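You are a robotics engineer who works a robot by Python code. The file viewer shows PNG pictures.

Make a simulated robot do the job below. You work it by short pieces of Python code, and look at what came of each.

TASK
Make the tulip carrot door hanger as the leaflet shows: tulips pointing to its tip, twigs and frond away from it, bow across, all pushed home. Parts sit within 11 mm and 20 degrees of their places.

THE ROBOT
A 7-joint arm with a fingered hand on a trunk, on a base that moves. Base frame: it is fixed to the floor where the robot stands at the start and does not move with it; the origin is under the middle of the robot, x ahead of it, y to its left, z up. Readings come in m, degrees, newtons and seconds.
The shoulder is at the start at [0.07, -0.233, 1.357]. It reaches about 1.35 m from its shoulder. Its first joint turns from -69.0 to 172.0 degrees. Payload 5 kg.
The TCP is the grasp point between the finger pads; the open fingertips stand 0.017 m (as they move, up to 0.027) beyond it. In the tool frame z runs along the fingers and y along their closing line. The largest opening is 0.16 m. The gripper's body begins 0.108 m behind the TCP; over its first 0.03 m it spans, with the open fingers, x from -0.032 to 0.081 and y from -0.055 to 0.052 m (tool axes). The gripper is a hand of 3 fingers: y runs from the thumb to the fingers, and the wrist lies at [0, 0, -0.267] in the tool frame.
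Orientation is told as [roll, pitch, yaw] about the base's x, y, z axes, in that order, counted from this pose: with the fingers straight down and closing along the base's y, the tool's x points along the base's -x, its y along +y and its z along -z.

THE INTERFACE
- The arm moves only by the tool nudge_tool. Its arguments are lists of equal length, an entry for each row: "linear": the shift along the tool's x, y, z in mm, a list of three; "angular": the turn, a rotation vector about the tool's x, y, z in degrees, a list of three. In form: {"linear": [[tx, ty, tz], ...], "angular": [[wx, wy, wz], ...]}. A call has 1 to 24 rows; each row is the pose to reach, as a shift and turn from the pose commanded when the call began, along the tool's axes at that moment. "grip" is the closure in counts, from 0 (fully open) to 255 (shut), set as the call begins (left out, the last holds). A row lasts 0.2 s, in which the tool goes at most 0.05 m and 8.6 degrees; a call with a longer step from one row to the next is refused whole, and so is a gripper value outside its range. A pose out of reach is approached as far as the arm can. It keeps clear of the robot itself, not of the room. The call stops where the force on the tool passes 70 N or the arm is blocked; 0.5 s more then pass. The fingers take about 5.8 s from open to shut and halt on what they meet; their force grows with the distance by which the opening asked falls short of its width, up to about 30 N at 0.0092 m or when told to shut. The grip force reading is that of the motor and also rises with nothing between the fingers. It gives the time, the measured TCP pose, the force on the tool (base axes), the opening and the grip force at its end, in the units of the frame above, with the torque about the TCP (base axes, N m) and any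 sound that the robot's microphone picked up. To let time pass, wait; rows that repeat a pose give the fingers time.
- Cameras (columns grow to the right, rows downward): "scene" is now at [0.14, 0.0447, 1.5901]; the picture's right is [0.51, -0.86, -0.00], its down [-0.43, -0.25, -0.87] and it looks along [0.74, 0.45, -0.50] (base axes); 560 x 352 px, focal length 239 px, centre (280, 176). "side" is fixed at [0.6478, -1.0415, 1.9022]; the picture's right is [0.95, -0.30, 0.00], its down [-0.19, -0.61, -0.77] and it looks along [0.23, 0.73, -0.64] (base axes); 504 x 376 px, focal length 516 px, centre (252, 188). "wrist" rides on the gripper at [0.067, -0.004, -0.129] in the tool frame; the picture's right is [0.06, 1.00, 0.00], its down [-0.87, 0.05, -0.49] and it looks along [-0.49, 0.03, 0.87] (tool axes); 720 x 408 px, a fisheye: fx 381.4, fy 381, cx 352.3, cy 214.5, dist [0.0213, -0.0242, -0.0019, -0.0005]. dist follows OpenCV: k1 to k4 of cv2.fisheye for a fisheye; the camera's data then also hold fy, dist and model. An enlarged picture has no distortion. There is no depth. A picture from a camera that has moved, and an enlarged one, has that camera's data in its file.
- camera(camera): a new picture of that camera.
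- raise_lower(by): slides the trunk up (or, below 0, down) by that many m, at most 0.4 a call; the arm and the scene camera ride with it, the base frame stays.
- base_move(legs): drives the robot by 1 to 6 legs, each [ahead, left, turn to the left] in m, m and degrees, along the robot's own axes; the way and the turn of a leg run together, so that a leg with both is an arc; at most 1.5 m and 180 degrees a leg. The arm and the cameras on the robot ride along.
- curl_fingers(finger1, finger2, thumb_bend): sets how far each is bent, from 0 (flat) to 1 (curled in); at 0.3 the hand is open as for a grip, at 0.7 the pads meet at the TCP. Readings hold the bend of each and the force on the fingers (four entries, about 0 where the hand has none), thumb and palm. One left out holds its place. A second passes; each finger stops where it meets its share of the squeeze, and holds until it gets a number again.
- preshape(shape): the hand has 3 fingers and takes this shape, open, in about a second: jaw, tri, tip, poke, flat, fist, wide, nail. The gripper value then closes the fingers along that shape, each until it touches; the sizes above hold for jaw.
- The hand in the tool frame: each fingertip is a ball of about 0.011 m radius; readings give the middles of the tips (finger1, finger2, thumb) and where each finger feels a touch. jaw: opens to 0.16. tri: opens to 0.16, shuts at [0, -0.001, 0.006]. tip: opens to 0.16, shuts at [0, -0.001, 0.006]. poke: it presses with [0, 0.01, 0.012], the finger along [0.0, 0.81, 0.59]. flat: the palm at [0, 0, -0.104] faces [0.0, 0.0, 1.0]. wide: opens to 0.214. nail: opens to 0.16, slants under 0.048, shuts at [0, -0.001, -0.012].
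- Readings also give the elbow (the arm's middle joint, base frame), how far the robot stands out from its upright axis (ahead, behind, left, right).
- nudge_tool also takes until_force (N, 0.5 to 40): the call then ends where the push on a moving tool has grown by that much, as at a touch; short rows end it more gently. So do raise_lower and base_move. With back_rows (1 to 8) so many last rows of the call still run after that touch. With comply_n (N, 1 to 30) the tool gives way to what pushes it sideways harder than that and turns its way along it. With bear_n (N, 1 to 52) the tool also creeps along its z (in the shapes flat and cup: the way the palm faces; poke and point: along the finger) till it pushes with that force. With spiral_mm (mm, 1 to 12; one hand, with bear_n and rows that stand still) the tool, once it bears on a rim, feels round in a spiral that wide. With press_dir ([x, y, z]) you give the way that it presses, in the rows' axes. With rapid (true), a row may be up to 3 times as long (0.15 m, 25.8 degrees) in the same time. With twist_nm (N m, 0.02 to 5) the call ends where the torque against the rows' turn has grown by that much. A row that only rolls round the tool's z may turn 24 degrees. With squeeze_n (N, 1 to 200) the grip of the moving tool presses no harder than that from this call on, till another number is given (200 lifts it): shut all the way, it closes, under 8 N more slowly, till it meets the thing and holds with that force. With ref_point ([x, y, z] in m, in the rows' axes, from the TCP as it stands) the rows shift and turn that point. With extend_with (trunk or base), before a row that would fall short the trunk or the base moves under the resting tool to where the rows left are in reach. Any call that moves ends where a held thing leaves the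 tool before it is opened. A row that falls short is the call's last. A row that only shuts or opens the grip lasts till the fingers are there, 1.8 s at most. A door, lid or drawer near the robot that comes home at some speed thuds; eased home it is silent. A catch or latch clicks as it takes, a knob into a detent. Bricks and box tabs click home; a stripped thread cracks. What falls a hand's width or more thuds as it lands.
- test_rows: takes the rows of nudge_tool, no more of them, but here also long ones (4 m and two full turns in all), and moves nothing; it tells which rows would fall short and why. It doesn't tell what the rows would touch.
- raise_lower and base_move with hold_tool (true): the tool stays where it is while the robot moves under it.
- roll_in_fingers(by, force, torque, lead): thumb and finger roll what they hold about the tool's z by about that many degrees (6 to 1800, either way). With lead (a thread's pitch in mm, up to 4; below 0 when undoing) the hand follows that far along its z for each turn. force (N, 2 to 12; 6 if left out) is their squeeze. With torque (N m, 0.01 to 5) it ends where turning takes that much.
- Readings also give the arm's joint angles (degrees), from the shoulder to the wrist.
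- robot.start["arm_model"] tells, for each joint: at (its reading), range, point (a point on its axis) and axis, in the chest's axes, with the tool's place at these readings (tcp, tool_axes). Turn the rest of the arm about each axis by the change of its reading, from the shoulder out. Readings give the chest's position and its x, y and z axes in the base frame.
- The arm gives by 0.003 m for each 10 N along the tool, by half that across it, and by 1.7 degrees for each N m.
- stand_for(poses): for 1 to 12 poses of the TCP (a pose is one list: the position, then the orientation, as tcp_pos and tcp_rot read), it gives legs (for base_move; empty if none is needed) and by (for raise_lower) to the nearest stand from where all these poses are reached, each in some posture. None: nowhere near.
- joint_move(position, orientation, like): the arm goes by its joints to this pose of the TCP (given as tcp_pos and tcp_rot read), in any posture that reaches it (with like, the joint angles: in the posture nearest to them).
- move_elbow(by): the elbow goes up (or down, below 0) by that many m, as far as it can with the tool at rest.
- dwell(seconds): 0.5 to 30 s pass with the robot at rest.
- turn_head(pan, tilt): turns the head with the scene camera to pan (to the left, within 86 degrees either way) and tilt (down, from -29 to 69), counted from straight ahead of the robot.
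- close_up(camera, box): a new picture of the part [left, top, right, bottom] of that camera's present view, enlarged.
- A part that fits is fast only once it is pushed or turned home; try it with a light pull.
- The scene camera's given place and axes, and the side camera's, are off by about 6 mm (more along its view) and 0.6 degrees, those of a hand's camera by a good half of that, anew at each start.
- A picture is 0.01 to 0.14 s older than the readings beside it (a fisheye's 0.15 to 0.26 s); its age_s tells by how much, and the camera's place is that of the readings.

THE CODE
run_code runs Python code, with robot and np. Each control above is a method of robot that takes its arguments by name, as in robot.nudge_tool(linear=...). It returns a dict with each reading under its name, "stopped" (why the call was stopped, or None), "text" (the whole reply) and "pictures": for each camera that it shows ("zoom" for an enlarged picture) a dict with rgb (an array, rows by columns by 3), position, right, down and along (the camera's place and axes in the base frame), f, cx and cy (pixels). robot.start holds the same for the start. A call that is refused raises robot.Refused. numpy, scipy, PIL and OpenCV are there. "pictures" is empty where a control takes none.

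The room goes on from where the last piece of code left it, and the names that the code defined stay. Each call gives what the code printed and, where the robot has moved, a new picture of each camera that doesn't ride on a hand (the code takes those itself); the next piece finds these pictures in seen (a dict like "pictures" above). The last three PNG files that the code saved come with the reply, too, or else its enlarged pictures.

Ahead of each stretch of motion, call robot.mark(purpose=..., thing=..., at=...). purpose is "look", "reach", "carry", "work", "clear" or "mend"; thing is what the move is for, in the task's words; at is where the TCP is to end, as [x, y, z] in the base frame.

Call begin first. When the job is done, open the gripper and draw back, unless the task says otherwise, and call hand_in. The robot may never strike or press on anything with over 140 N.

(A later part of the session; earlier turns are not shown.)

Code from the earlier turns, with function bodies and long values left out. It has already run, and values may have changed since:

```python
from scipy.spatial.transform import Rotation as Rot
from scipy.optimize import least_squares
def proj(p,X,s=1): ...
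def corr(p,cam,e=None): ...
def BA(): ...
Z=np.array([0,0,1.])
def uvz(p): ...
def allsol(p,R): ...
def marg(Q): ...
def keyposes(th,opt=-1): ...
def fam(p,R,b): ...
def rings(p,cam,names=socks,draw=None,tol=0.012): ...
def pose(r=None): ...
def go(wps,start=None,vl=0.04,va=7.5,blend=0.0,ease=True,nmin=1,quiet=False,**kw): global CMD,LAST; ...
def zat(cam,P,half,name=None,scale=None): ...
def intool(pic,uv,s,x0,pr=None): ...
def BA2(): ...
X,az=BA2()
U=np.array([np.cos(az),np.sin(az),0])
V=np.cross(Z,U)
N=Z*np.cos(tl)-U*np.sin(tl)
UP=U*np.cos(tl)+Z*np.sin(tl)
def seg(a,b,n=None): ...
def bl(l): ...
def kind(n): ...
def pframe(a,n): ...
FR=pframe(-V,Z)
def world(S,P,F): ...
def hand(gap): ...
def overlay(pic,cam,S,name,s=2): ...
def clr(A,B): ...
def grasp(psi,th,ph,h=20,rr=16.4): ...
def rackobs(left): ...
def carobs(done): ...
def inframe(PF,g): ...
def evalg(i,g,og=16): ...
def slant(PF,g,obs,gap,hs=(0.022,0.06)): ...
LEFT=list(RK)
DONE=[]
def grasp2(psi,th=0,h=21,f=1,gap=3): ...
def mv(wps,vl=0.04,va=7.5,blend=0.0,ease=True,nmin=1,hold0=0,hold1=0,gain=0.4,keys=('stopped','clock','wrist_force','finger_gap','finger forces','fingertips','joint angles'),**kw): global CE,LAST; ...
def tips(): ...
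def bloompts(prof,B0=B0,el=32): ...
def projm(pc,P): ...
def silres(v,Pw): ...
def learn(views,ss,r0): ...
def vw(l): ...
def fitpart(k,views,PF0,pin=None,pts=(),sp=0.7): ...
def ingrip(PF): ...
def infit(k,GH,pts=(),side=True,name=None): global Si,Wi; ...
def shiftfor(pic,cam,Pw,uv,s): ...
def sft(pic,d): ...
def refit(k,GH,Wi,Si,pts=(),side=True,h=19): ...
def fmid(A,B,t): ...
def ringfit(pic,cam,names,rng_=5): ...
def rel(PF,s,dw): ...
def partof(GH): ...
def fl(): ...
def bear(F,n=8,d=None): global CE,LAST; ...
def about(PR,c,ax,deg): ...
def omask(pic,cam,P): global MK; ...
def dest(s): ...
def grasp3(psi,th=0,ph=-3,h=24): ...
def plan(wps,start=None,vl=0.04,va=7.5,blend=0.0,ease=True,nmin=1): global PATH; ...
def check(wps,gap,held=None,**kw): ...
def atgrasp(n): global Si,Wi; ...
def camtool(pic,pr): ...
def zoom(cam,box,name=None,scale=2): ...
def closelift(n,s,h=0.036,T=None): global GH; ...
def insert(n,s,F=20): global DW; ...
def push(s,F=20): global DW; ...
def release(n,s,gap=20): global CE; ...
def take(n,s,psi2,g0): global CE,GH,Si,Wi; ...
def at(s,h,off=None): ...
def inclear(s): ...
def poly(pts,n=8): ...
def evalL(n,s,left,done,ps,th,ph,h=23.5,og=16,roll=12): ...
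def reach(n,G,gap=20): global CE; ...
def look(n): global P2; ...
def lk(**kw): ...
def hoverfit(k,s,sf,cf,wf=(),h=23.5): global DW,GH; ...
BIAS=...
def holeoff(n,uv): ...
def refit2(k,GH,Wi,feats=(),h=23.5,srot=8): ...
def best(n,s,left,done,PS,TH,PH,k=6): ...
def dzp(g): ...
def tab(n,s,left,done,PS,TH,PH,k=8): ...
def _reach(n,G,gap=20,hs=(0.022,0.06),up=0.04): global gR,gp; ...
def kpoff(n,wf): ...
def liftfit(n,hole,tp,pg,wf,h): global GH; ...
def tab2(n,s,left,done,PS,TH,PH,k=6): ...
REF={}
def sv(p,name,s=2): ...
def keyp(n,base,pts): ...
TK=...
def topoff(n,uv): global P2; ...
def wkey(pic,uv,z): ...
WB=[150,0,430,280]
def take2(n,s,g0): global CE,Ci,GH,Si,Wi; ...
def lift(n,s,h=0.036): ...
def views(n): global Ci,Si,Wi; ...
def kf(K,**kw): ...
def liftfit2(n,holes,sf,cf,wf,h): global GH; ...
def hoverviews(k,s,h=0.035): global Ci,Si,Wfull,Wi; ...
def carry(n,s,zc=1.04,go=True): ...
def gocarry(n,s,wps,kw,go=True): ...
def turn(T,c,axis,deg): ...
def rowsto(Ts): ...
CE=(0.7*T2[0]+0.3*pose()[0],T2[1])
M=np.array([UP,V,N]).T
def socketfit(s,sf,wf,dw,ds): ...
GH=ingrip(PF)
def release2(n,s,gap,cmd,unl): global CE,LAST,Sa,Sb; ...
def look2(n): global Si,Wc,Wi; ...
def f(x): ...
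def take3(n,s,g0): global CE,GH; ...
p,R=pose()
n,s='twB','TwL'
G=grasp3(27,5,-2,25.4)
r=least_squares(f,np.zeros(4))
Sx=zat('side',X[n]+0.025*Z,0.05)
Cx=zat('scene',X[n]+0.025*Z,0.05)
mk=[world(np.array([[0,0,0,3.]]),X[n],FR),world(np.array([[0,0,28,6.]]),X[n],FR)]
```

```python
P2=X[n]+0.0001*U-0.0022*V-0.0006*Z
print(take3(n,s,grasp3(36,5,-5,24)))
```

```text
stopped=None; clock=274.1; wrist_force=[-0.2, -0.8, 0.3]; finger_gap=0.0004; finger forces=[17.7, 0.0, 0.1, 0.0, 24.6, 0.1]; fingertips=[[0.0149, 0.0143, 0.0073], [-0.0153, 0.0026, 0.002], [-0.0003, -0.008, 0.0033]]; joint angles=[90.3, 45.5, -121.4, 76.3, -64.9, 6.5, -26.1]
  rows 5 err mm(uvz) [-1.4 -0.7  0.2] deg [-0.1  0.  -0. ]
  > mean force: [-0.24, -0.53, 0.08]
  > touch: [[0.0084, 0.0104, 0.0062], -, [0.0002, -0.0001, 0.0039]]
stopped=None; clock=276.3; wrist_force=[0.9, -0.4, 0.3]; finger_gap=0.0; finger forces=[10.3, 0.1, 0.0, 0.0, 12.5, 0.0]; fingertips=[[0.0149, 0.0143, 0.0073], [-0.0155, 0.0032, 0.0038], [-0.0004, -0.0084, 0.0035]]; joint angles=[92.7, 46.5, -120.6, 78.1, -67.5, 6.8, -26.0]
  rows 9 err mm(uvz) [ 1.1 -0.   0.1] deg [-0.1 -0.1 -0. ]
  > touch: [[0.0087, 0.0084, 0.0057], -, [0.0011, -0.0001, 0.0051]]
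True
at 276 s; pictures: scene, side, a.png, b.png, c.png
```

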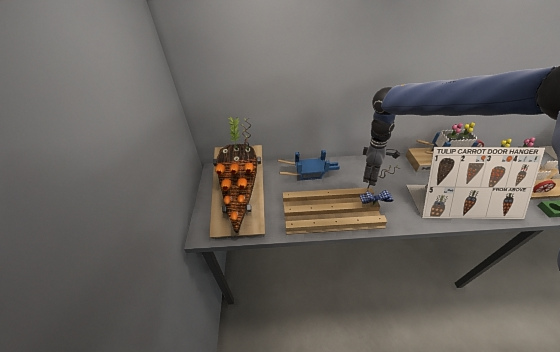

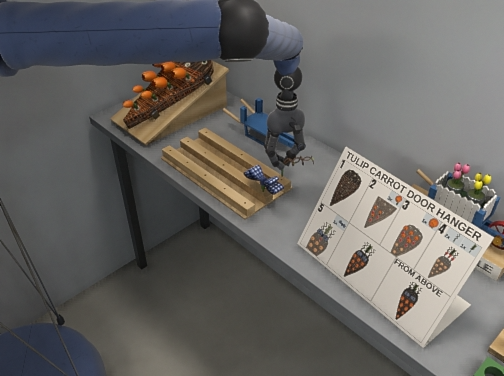

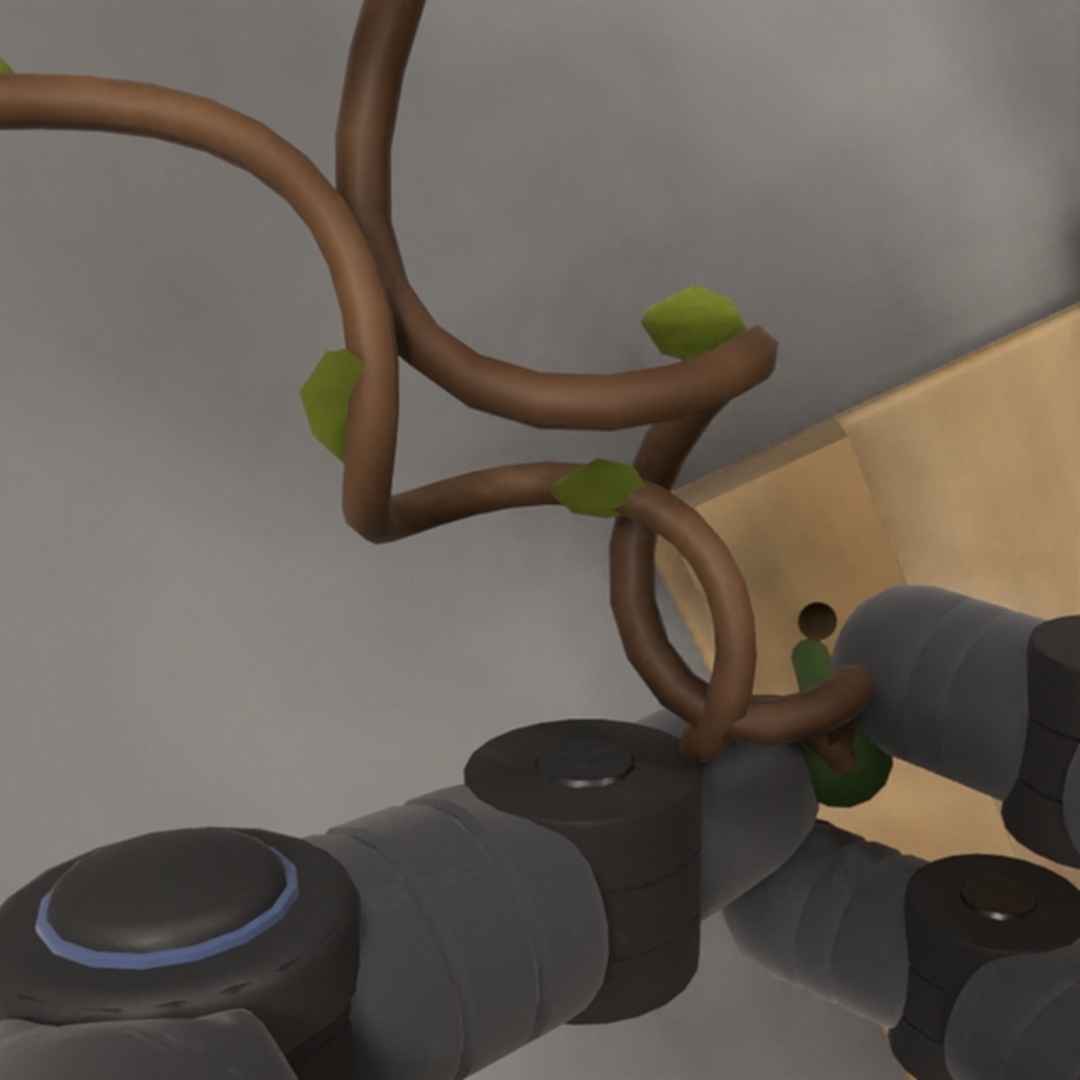

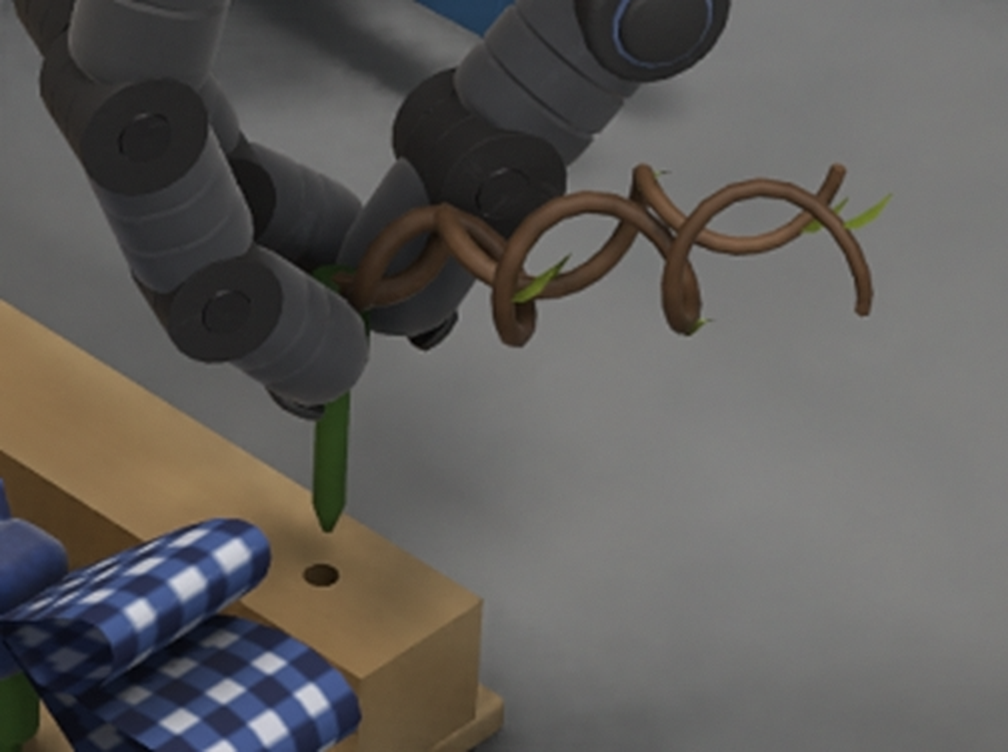

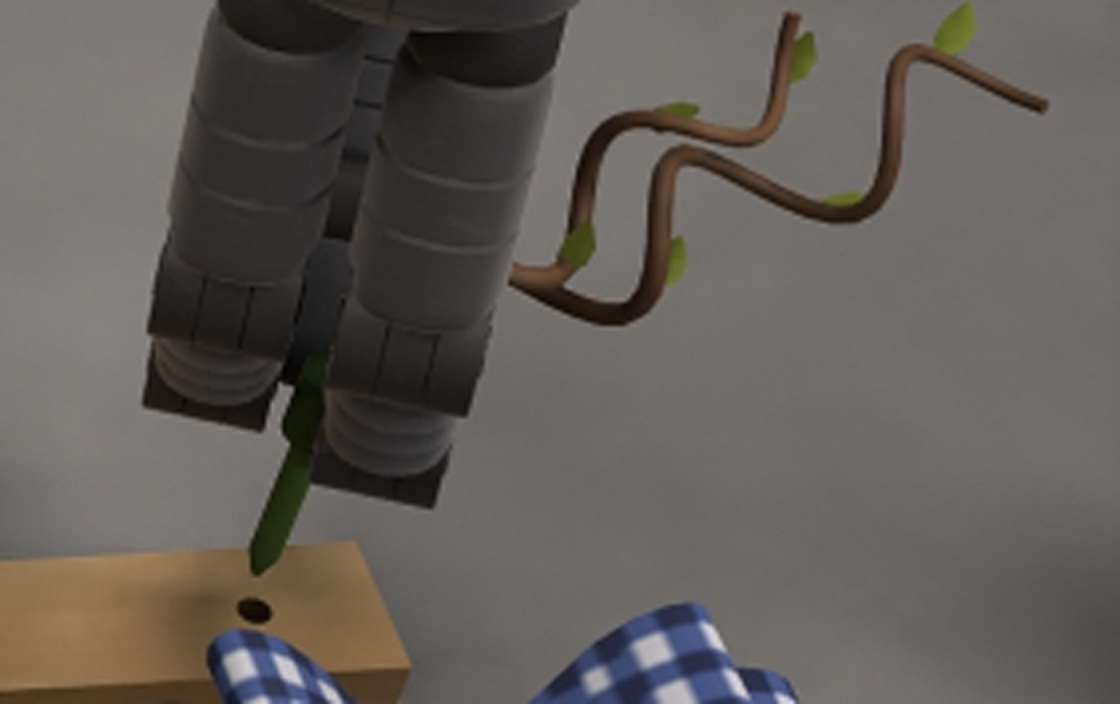

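```python
t=liftfit2(n,((321,575),(254,610)),kf(TK,tp=(329,531),peg=(332,420),long=(863,311),short=(838,168)),kf(TK,tp=(256,574),peg=(295,475),long=(1045,107),short=(793,15)),kf(TK,top=(844,762),w3=(693,322),w4=(599,488)),24)
LEFT.remove(n);DW=0.0015*UP+0.0002*V;YAW=0
PF=partof(GH);D=dest(s);D=(D[0]+DW,D[1]);hv=D[0]+0.053*N
a=PF[0]+0.075*Z
c=hv+0.028*N-0.022*UP-0.19*V
b=a+0.25*(c-a);b[2]=1.07
d=hv+0.026*N-0.016*UP-0.035*V
wps=[inframe((q,fmid(PF[1],D[1],tt)),GH) for q,tt in ((a,0.04),(b,0.3),(c,0.9),(d,1),(hv+0.016*N,1),(hv,1))]
if np.abs(t[:2]).max()<8: print(gocarry(n,s,wps,dict(vl=[0.035,0.045,0.045,0.045,0.03,0.018],blend=0.5)))
```

```text
fit [-3.6 -0.6  0.5 -0.2  0.7  0.  -0.6  1.5 -0.3 -1.8  0.8  0.9] rms 0.48 tips [[2.6, -13.9, 22.6], [3.6, 13.8, 23.2]] psi,th,ph [36.1  5.4 -4.4]
tilt [ 2.2679 -0.7609  9.3007]
  path clearance [44, 65, 75, 89, 114, 144, 174, 207, 234, 190, 148, 110, 81, 59, 30, 27, 25, 33, 23, 15] every row is in reach
  max u 1253 rows 20
stopped=None; clock=280.8; wrist_force=[-0.4, -0.4, 0.3]; finger_gap=0.0; finger forces=[12.0, 0.1, 0.0, 0.0, 15.7, 0.0]; fingertips=[[0.0149, 0.0143, 0.0073], [-0.0155, 0.002, 0.0032], [-0.0004, -0.0084, 0.0035]]; joint angles=[100.4, -4.4, -120.0, 64.8, -67.1, -0.8, -67.0]
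  rows 21 err mm(uvz) [-1.3  1.9  0.9] deg [ 0.1  0.  -0. ]
  > touch: [[0.0089, 0.0092, 0.0055], -, [0.0012, -0.0016, 0.0042]]
True
at 281 s; pictures: scene, side, a.png, b.png, c.png
```

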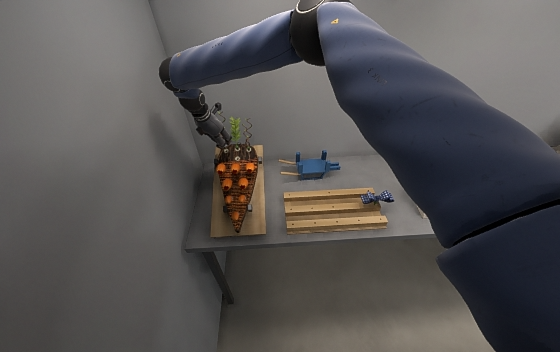

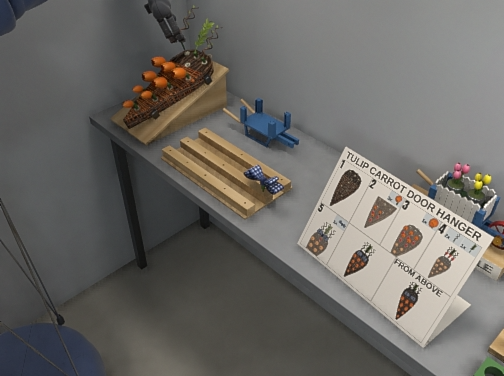

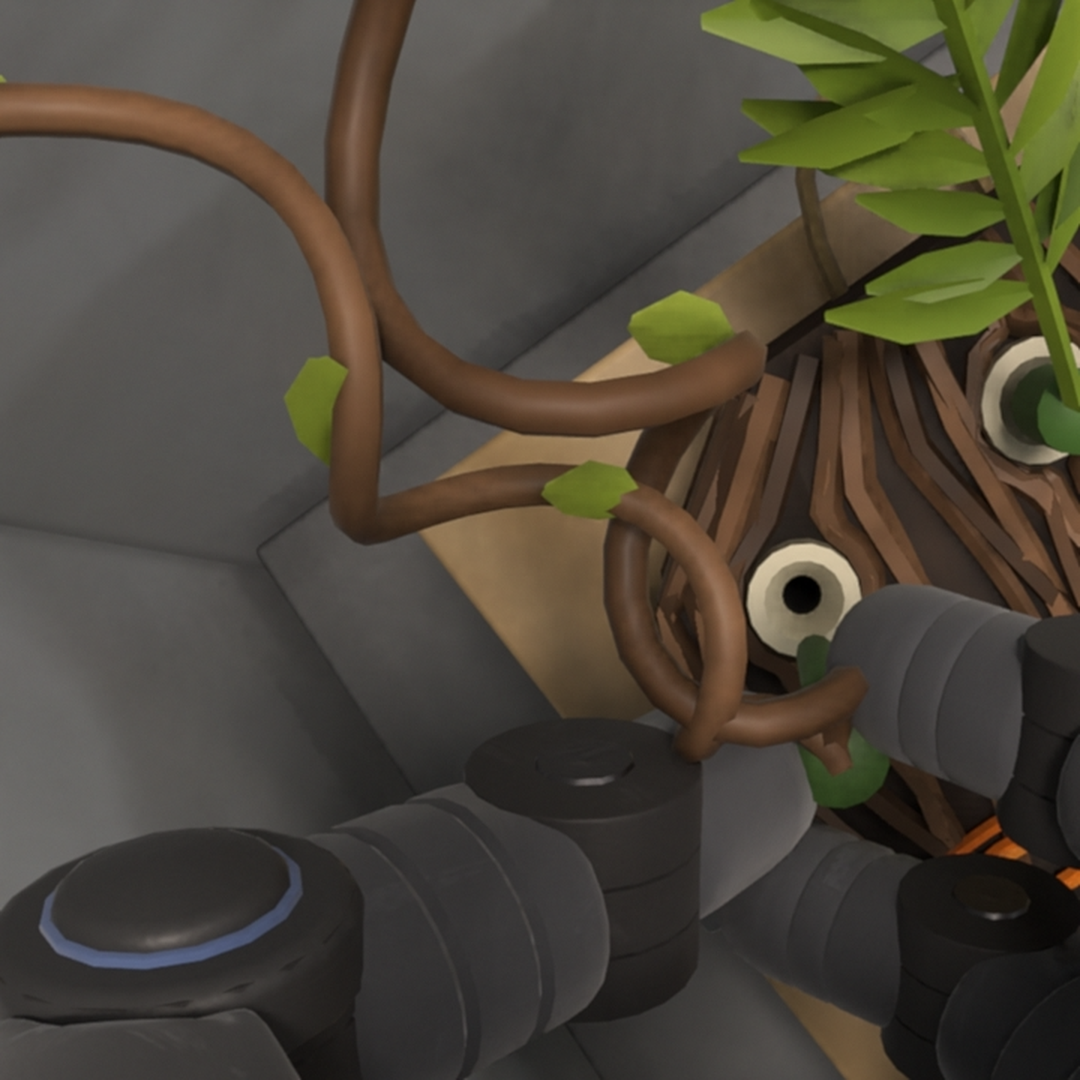

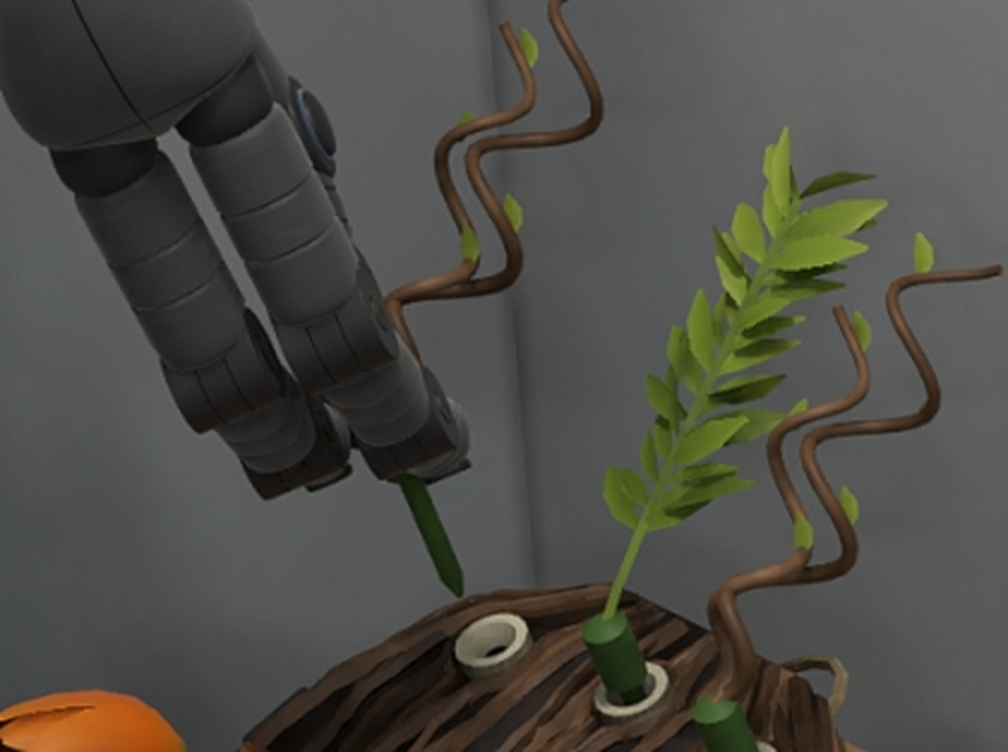

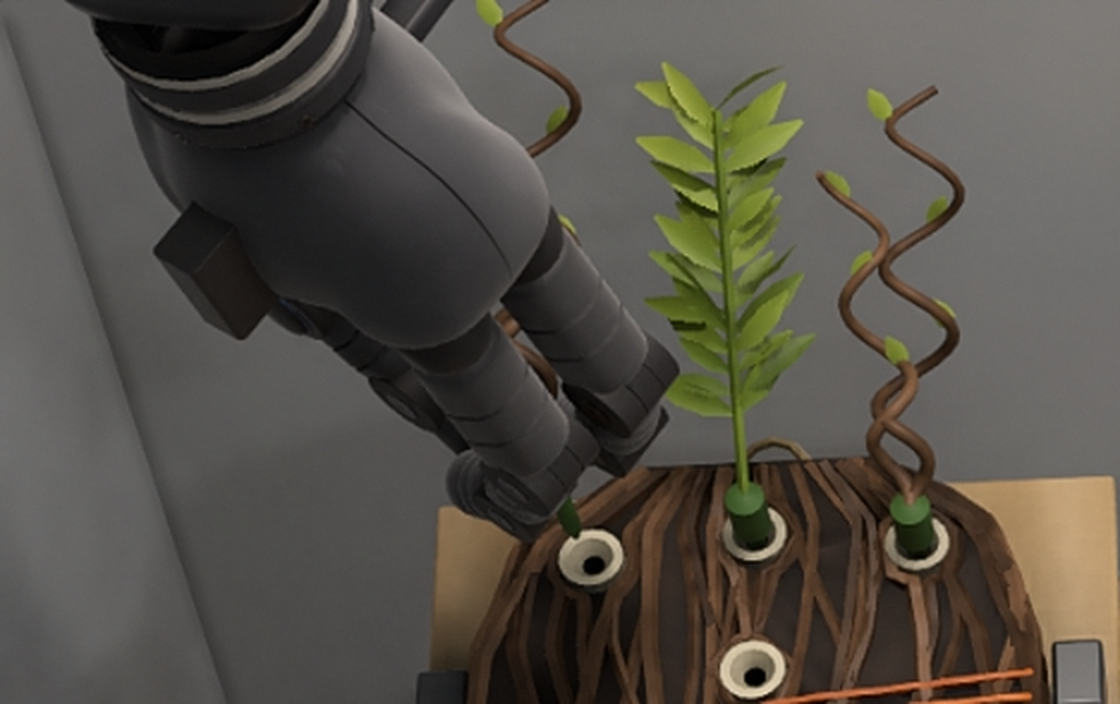

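```python
print('wrist',uvz(pose()[0]+pose()[1]@[0,0,-0.267]))
ok=hoverfit('tw',s,kf(TK,tp=(460,595),peg=(414,488),short=(505,25),l3=(509,194),l4=(467,227)),kf(TK,tp=(577,538)),kf(TK,top=(841,763),w3=(681,327),w4=(590,490)),h=23)
print(ok);c=inclear(s)
if ok and c>3:
    ok=insert(n,s,18);print(ok)
    _=zat('side',X[s]+0.03*N,0.06,'b.png');_=zoom('wrist',WB,'a.png',1.5)
```

```text
wrist [1.0596 0.2759 1.3626]
  ring wrist ['T0', 'T1L', 'T1R', 'T2L', 'T2R', 'T3L', 'T3M', 'T3R', 'Bw', 'TwL', 'Fr', 'TwR'] up,v 1.75 -0.75 peak 5.4
  ring scene ['T0', 'T1L', 'T1R', 'T2L', 'T2R', 'T3L', 'T3M', 'T3R', 'Bw', 'TwL', 'Fr', 'TwR'] up,v 0.0 0.75 peak 4.4
  fit [-0.4  0.2 -1.  -0.3  0.8  1.  -0.6  1.4  0.3 -0.7  0.   1. ] rms 0.63 tips [[2.8, -14.1, 23.6], [4.3, 13.5, 24.4]] psi,th,ph [37.1  5.9 -3.7]
   seen minus fit side [  0   0 -30] [ 0.4 -0.3 -0.1]
   seen minus fit side [88. 23. 78.] [-0.4 -0.9 -1.5]
   seen minus fit side [ 53. -10.  61.] [-0.1 -0.6 -1. ]
   seen minus fit side [46.  5. 52.] [-0.5 -0.9 -1.6]
   seen minus fit scene [  0   0 -30] [-0.1 -1.6 -0.4]
  DW [1.8 0.4 0.5]
  point off socket (up,v,n) [-2.3  1.6 14.8] rot [-0.3  0.7  1. ]
True
  yaw 0 clear on the way down [34.3, 30.0, 27.4, 24.9, 19.4, 14.8] opened 12.4
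stopped=None; clock=283.8; wrist_force=[0.0, 0.9, -0.1]; finger_gap=0.0; finger forces=[11.2, 0.0, 0.0, 0.0, 15.1, 0.0]; fingertips=[[0.0151, 0.0132, 0.0062], [-0.0155, 0.002, 0.0032], [-0.0004, -0.0084, 0.0035]]; joint angles=[97.3, -4.8, -121.3, 61.6, -64.4, -2.5, -67.7]
  rows 10 err mm(uvz) [-1.  -0.7 -1.3] deg [ 0.2 -0.1 -0. ]
  > touch: [[0.0093, 0.0082, 0.0059], -, [0.0001, -0.0019, 0.0046]]
  force up,v,n [ 0.3  0.8 -0.2] mean [ 0.3  0.8 -0.2] moment [-0.01, 0.01, 0.02]
  point off socket (up,v,n) [ -1.3  -0.5 -30.9] rot [ 0.3 -0.   0. ]
stopped=stopped in row 9: the force on the tool changed by as much as was asked; the commanded pose now lies on the row's line, as far along as the tool got; clock=286.2; wrist_force=[-0.5, 2.6, 4.8]; finger_gap=0.0; finger forces=[19.3, 0.1, 0.1, 0.0, 31.6, 0.0]; fingertips=[[0.0151, 0.0132, 0.0062], [-0.0147, 0.0007, 0.0021], [-0.0001, -0.0073, 0.003]]; joint angles=[96.5, -5.5, -121.8, 59.9, -64.2, -2.5, -68.5]
  rows 9 err mm(uvz) [-3.1  1.   8.8] deg [ 0.2  0.2 -0.2]
  > touch: [[0.0104, 0.0083, 0.0068], -, [0.0007, -0.0006, 0.0043]]
  > heard: snap
  > stopped in row 9: the force on the tool changed by as much as was asked; the commanded pose now lies on the row's line, as far along as the tool got
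  force up,v,n [2.3 2.6 4.3] mean [2.3 2.6 4.3] moment [-0.04, -0.01, -0.03]
  point off socket (up,v,n) [  0.4   1.  -39.6] rot [-0.  -0.3  0.2]
True
at 286 s; pictures: scene, side, b.png, a.png
```

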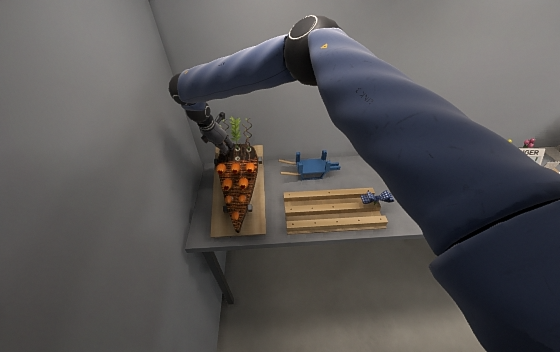

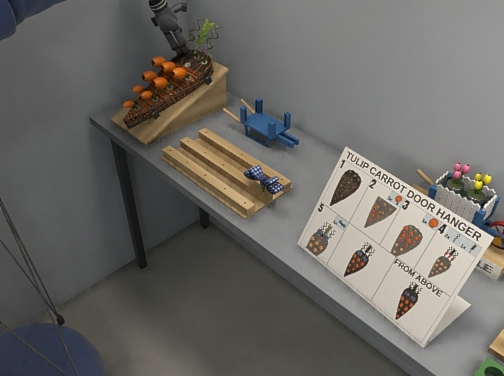

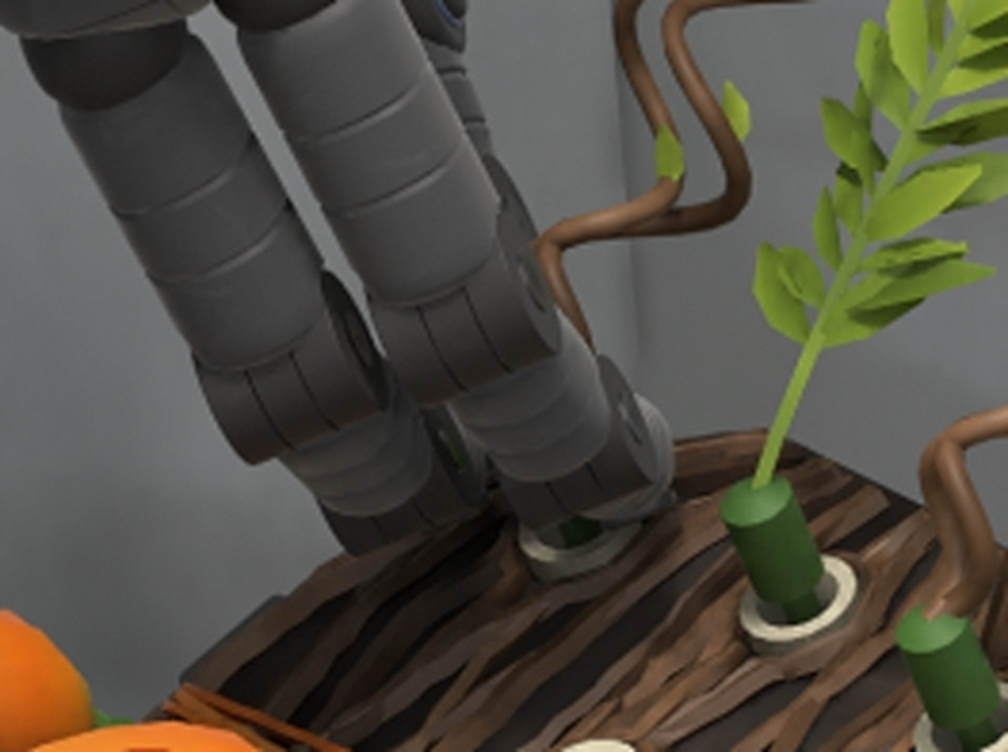

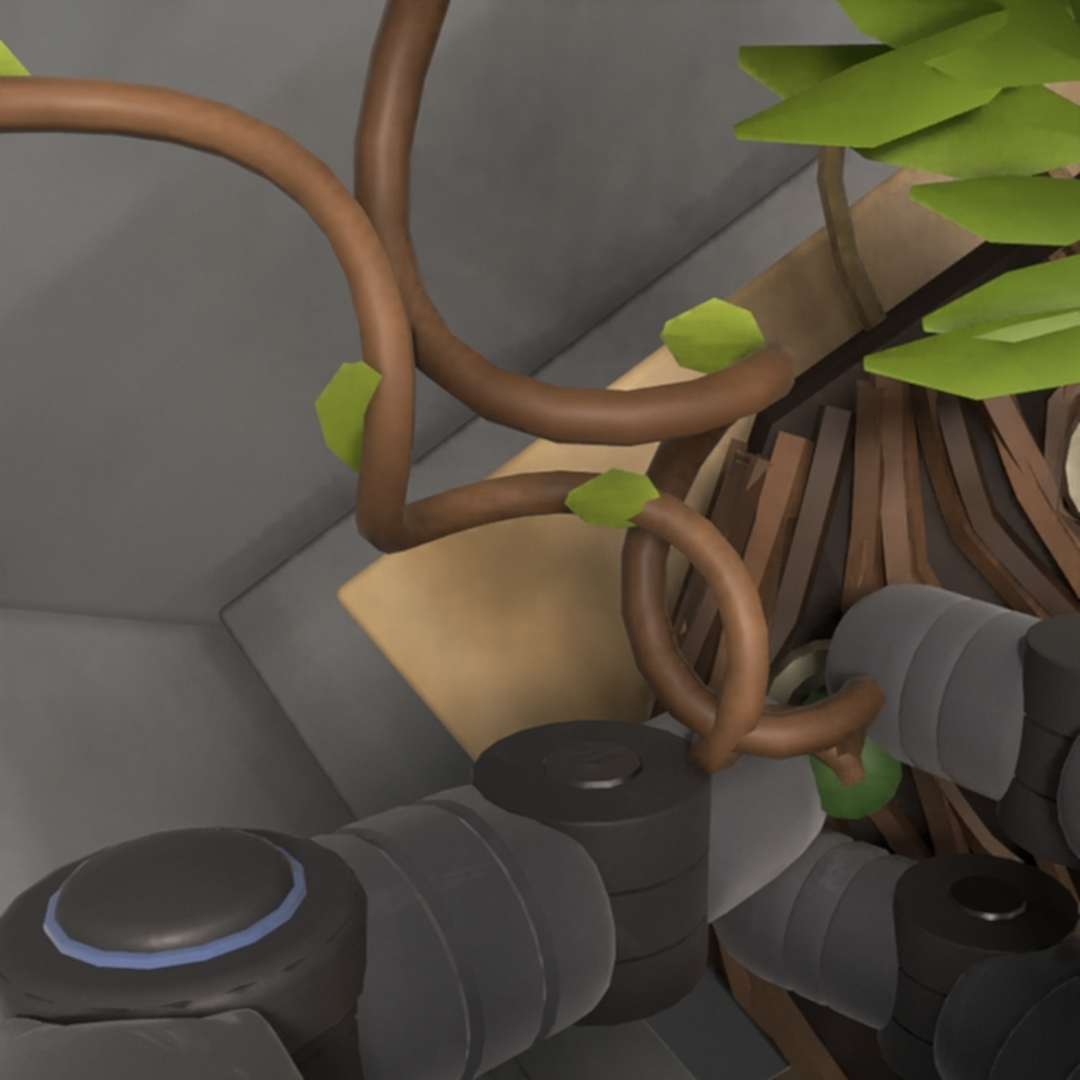

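```python
p,R=pose()
print(release2(n,s,18,(p-0.0013*N,R),0.002))
REF['knot']=(zat('side',X['bow']+0.035*Z,0.035,'a.png'),zat('scene',X['bow']+0.035*Z,0.04,'b.png'))
```

```text
slant [[-31.0, -9.0, 22.0], [-31.0, -9.0, 60.0]] clear [0.5, 2.6, 16.9]
['wrist_force: [0.5, 0.3, -0.4]', 'finger_gap: 0.019']
True
at 290 s; pictures: scene, side, c.png, a.png, b.png
```

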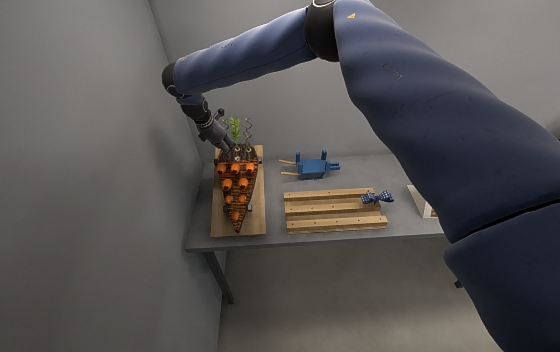

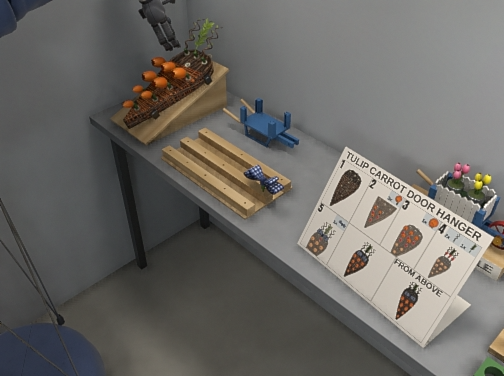

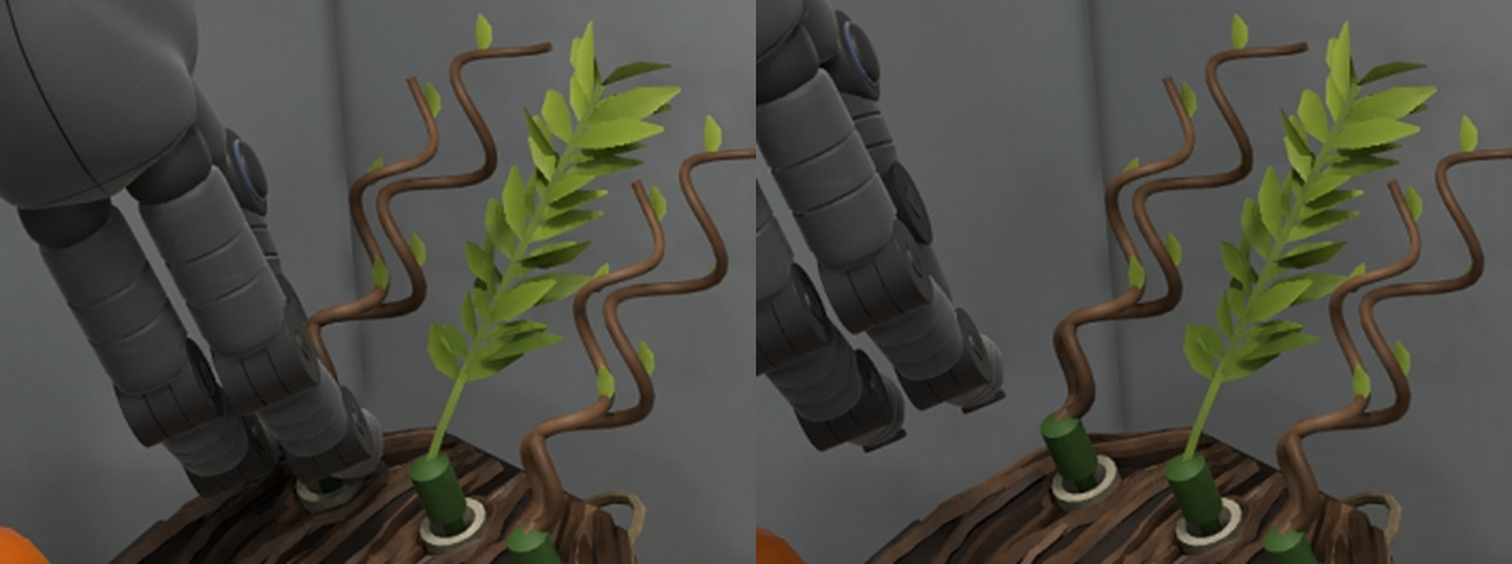

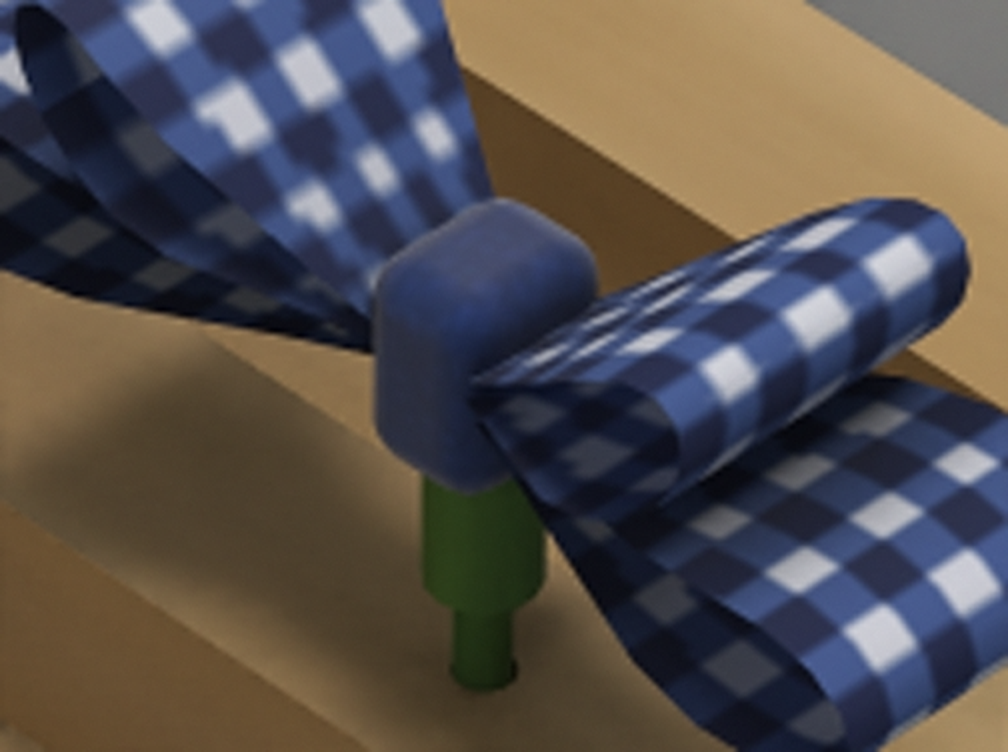

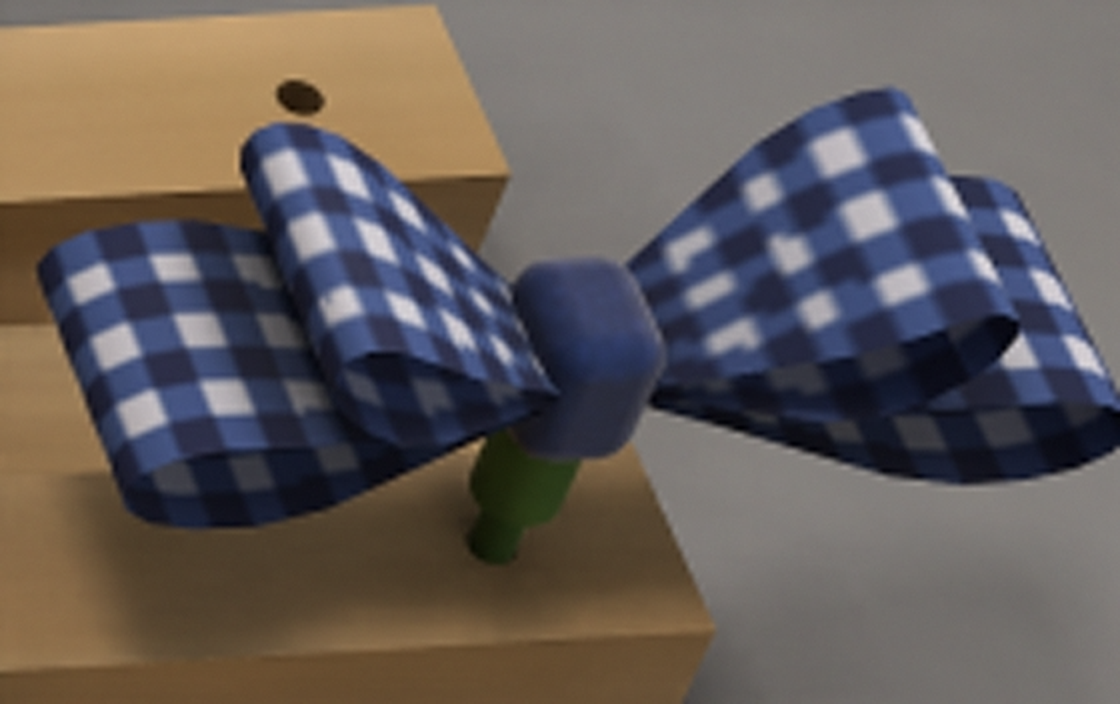

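```python
def graspb(psi=0,th=0,ph=-5,h=42,y=0):
    R=Rot.from_euler('ZYX',[-psi,-th,ph],degrees=True).as_matrix()@np.diag([1.,-1,-1])
    return (np.array([0,y,h])-R@np.array([0,-0.5,5.4]))/1000,R,1
ob=carobs(DONE)
print(dest('Bw')[1].T@M)
for psi in (0,180):
  for h in (40,42,44):
    for ph in (-10,-6,-2,2,6):
        g=graspb(psi,0,ph,h);print(psi,h,ph,[round(clr(world(hand(gp_),*inframe(dest('Bw'),g)),ob),1) for gp_ in (17,22,28,36)],end=' | ')
    print()
```

```text
[[ 0. -1.  0.]
 [ 1. -0.  0.]
 [-0. -0.  1.]]
0 40 -10 [np.float64(8.0), np.float64(6.5), np.float64(4.7), np.float64(2.4)] | 0 40 -6 [np.float64(5.9), np.float64(4.3), np.float64(2.4), np.float64(-0.1)] | 0 40 -2 [np.float64(4.1), np.float64(2.4), np.float64(0.4), np.float64(-2.2)] | 0 40 2 [np.float64(1.9), np.float64(0.3), np.float64(-1.5), np.float64(-4.1)] | 0 40 6 [np.float64(-0.7), np.float64(-2.1), np.float64(-3.8), np.float64(-6.2)] | 
0 42 -10 [np.float64(8.8), np.float64(7.3), np.float64(5.5), np.float64(3.2)] | 0 42 -6 [np.float64(6.6), np.float64(5.1), np.float64(3.2), np.float64(0.7)] | 0 42 -2 [np.float64(4.7), np.float64(3.0), np.float64(1.1), np.float64(-1.6)] | 0 42 2 [np.float64(2.6), np.float64(1.1), np.float64(-0.9), np.float64(-3.4)] | 0 42 6 [np.float64(0.2), np.float64(-1.2), np.float64(-3.1), np.float64(-5.4)] | 
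0 44 -10 [np.float64(9.5), np.float64(8.0), np.float64(6.3), np.float64(4.2)] | 0 44 -6 [np.float64(7.4), np.float64(5.8), np.float64(3.9), np.float64(1.5)] | 0 44 -2 [np.float64(5.4), np.float64(3.7), np.float64(1.8), np.float64(-0.8)] | 0 44 2 [np.float64(3.5), np.float64(1.8), np.float64(-0.2), np.float64(-2.9)] | 0 44 6 [np.float64(1.1), np.float64(-0.5), np.float64(-2.3), np.float64(-4.8)] | 
180 40 -10 [np.float64(-7.4), np.float64(-8.5), np.float64(-10.1), np.float64(-12.1)] | 180 40 -6 [np.float64(-3.4), np.float64(-4.7), np.float64(-6.3), np.float64(-8.6)] | 180 40 -2 [np.float64(0.2), np.float64(-1.1), np.float64(-2.8), np.float64(-5.2)] | 180 40 2 [np.float64(3.6), np.float64(2.3), np.float64(0.5), np.float64(-2.0)] | 180 40 6 [np.float64(6.8), np.float64(5.4), np.float64(3.5), np.float64(0.9)] | 
180 42 -10 [np.float64(-5.9), np.float64(-7.1), np.float64(-8.7), np.float64(-10.9)] | 180 42 -6 [np.float64(-2.2), np.float64(-3.4), np.float64(-5.0), np.float64(-7.3)] | 180 42 -2 [np.float64(1.4), np.float64(0.1), np.float64(-1.6), np.float64(-4.0)] | 180 42 2 [np.float64(4.8), np.float64(3.3), np.float64(1.6), np.float64(-1.0)] | 180 42 6 [np.float64(7.8), np.float64(6.3), np.float64(4.5), np.float64(1.8)] | 
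180 44 -10 [np.float64(-4.4), np.float64(-5.7), np.float64(-7.2), np.float64(-9.6)] | 180 44 -6 [np.float64(-0.8), np.float64(-2.1), np.float64(-3.7), np.float64(-6.1)] | 180 44 -2 [np.float64(2.7), np.float64(1.4), np.float64(-0.5), np.float64(-2.9)] | 180 44 2 [np.float64(5.9), np.float64(4.5), np.float64(2.6), np.float64(0.0)] | 180 44 6 [np.float64(8.8), np.float64(7.3), np.float64(5.4), np.float64(2.8)] |
at 290 s; pictures: none, as the robot has not moved
```

```python
n,s='bow','Bw'
G=graspb(0,0,-5,41.5);gp,gR=inframe((X[n]-0.0005*U-0.001*V-0.001*Z,FR),G)
old=CE;CE=(CE[0]-BIAS,CE[1]);p,R=CE
top=gp+0.10*Z;a=p+0.3*(top-p);a[2]=p[2]+0.025;b=top+0.12*(p-top);b[2]=max(b[2],top[2]+0.01)
wps=[(a,fmid(R,gR,0.35)),(b,fmid(R,gR,0.95)),(gp+0.055*Z,gR),(gp+0.022*Z,gR),(gp,gR)]
kw=dict(vl=[0.045,0.045,0.035,0.022,0.011],blend=0.4)
c,ok=check(wps,44,**kw)
if c>3 and ok:
    robot.mark(purpose='reach',thing='bow',at=gp.tolist())
    mv(wps,grip=int(255*(1-44/160)),**kw)
    Wi=zoom('wrist',[182,0,522,340],'a.png',1.5);Si=zat('side',X[n]+0.04*Z,0.06,'b.png');Ci=zat('scene',X[n]+0.04*Z,0.06,'c.png')
    print(proj(corr(Wi,'wrist'),X[n]+0.05*Z,1.5))
else: CE=old
```

```text
path clearance [27, 33, 31, 52, 81, 102, 132, 167, 204, 190, 155, 123, 93, 69, 51, 36, 27, 17, 13, 10, 10] every row is in reach
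stopped=None; clock=294.9; wrist_force=[-0.1, 0.0, 0.1]; finger_gap=0.0453; finger forces=[0.0, 0.0, 0.1, 0.0, 0.1, 0.0]; fingertips=[[0.015, 0.0331, 0.0064], [-0.0154, 0.0333, 0.0062], [0.0002, -0.0337, 0.0049]]; joint angles=[94.4, 53.6, -124.8, 90.1, -62.8, 5.6, -49.2]
  rows 21 err mm(uvz) [-1.2 -0.4 -2.1] deg [-0.2  0.  -0. ]
[525.9765 684.749 ]
at 295 s; pictures: scene, side, a.png, b.png, c.png
```

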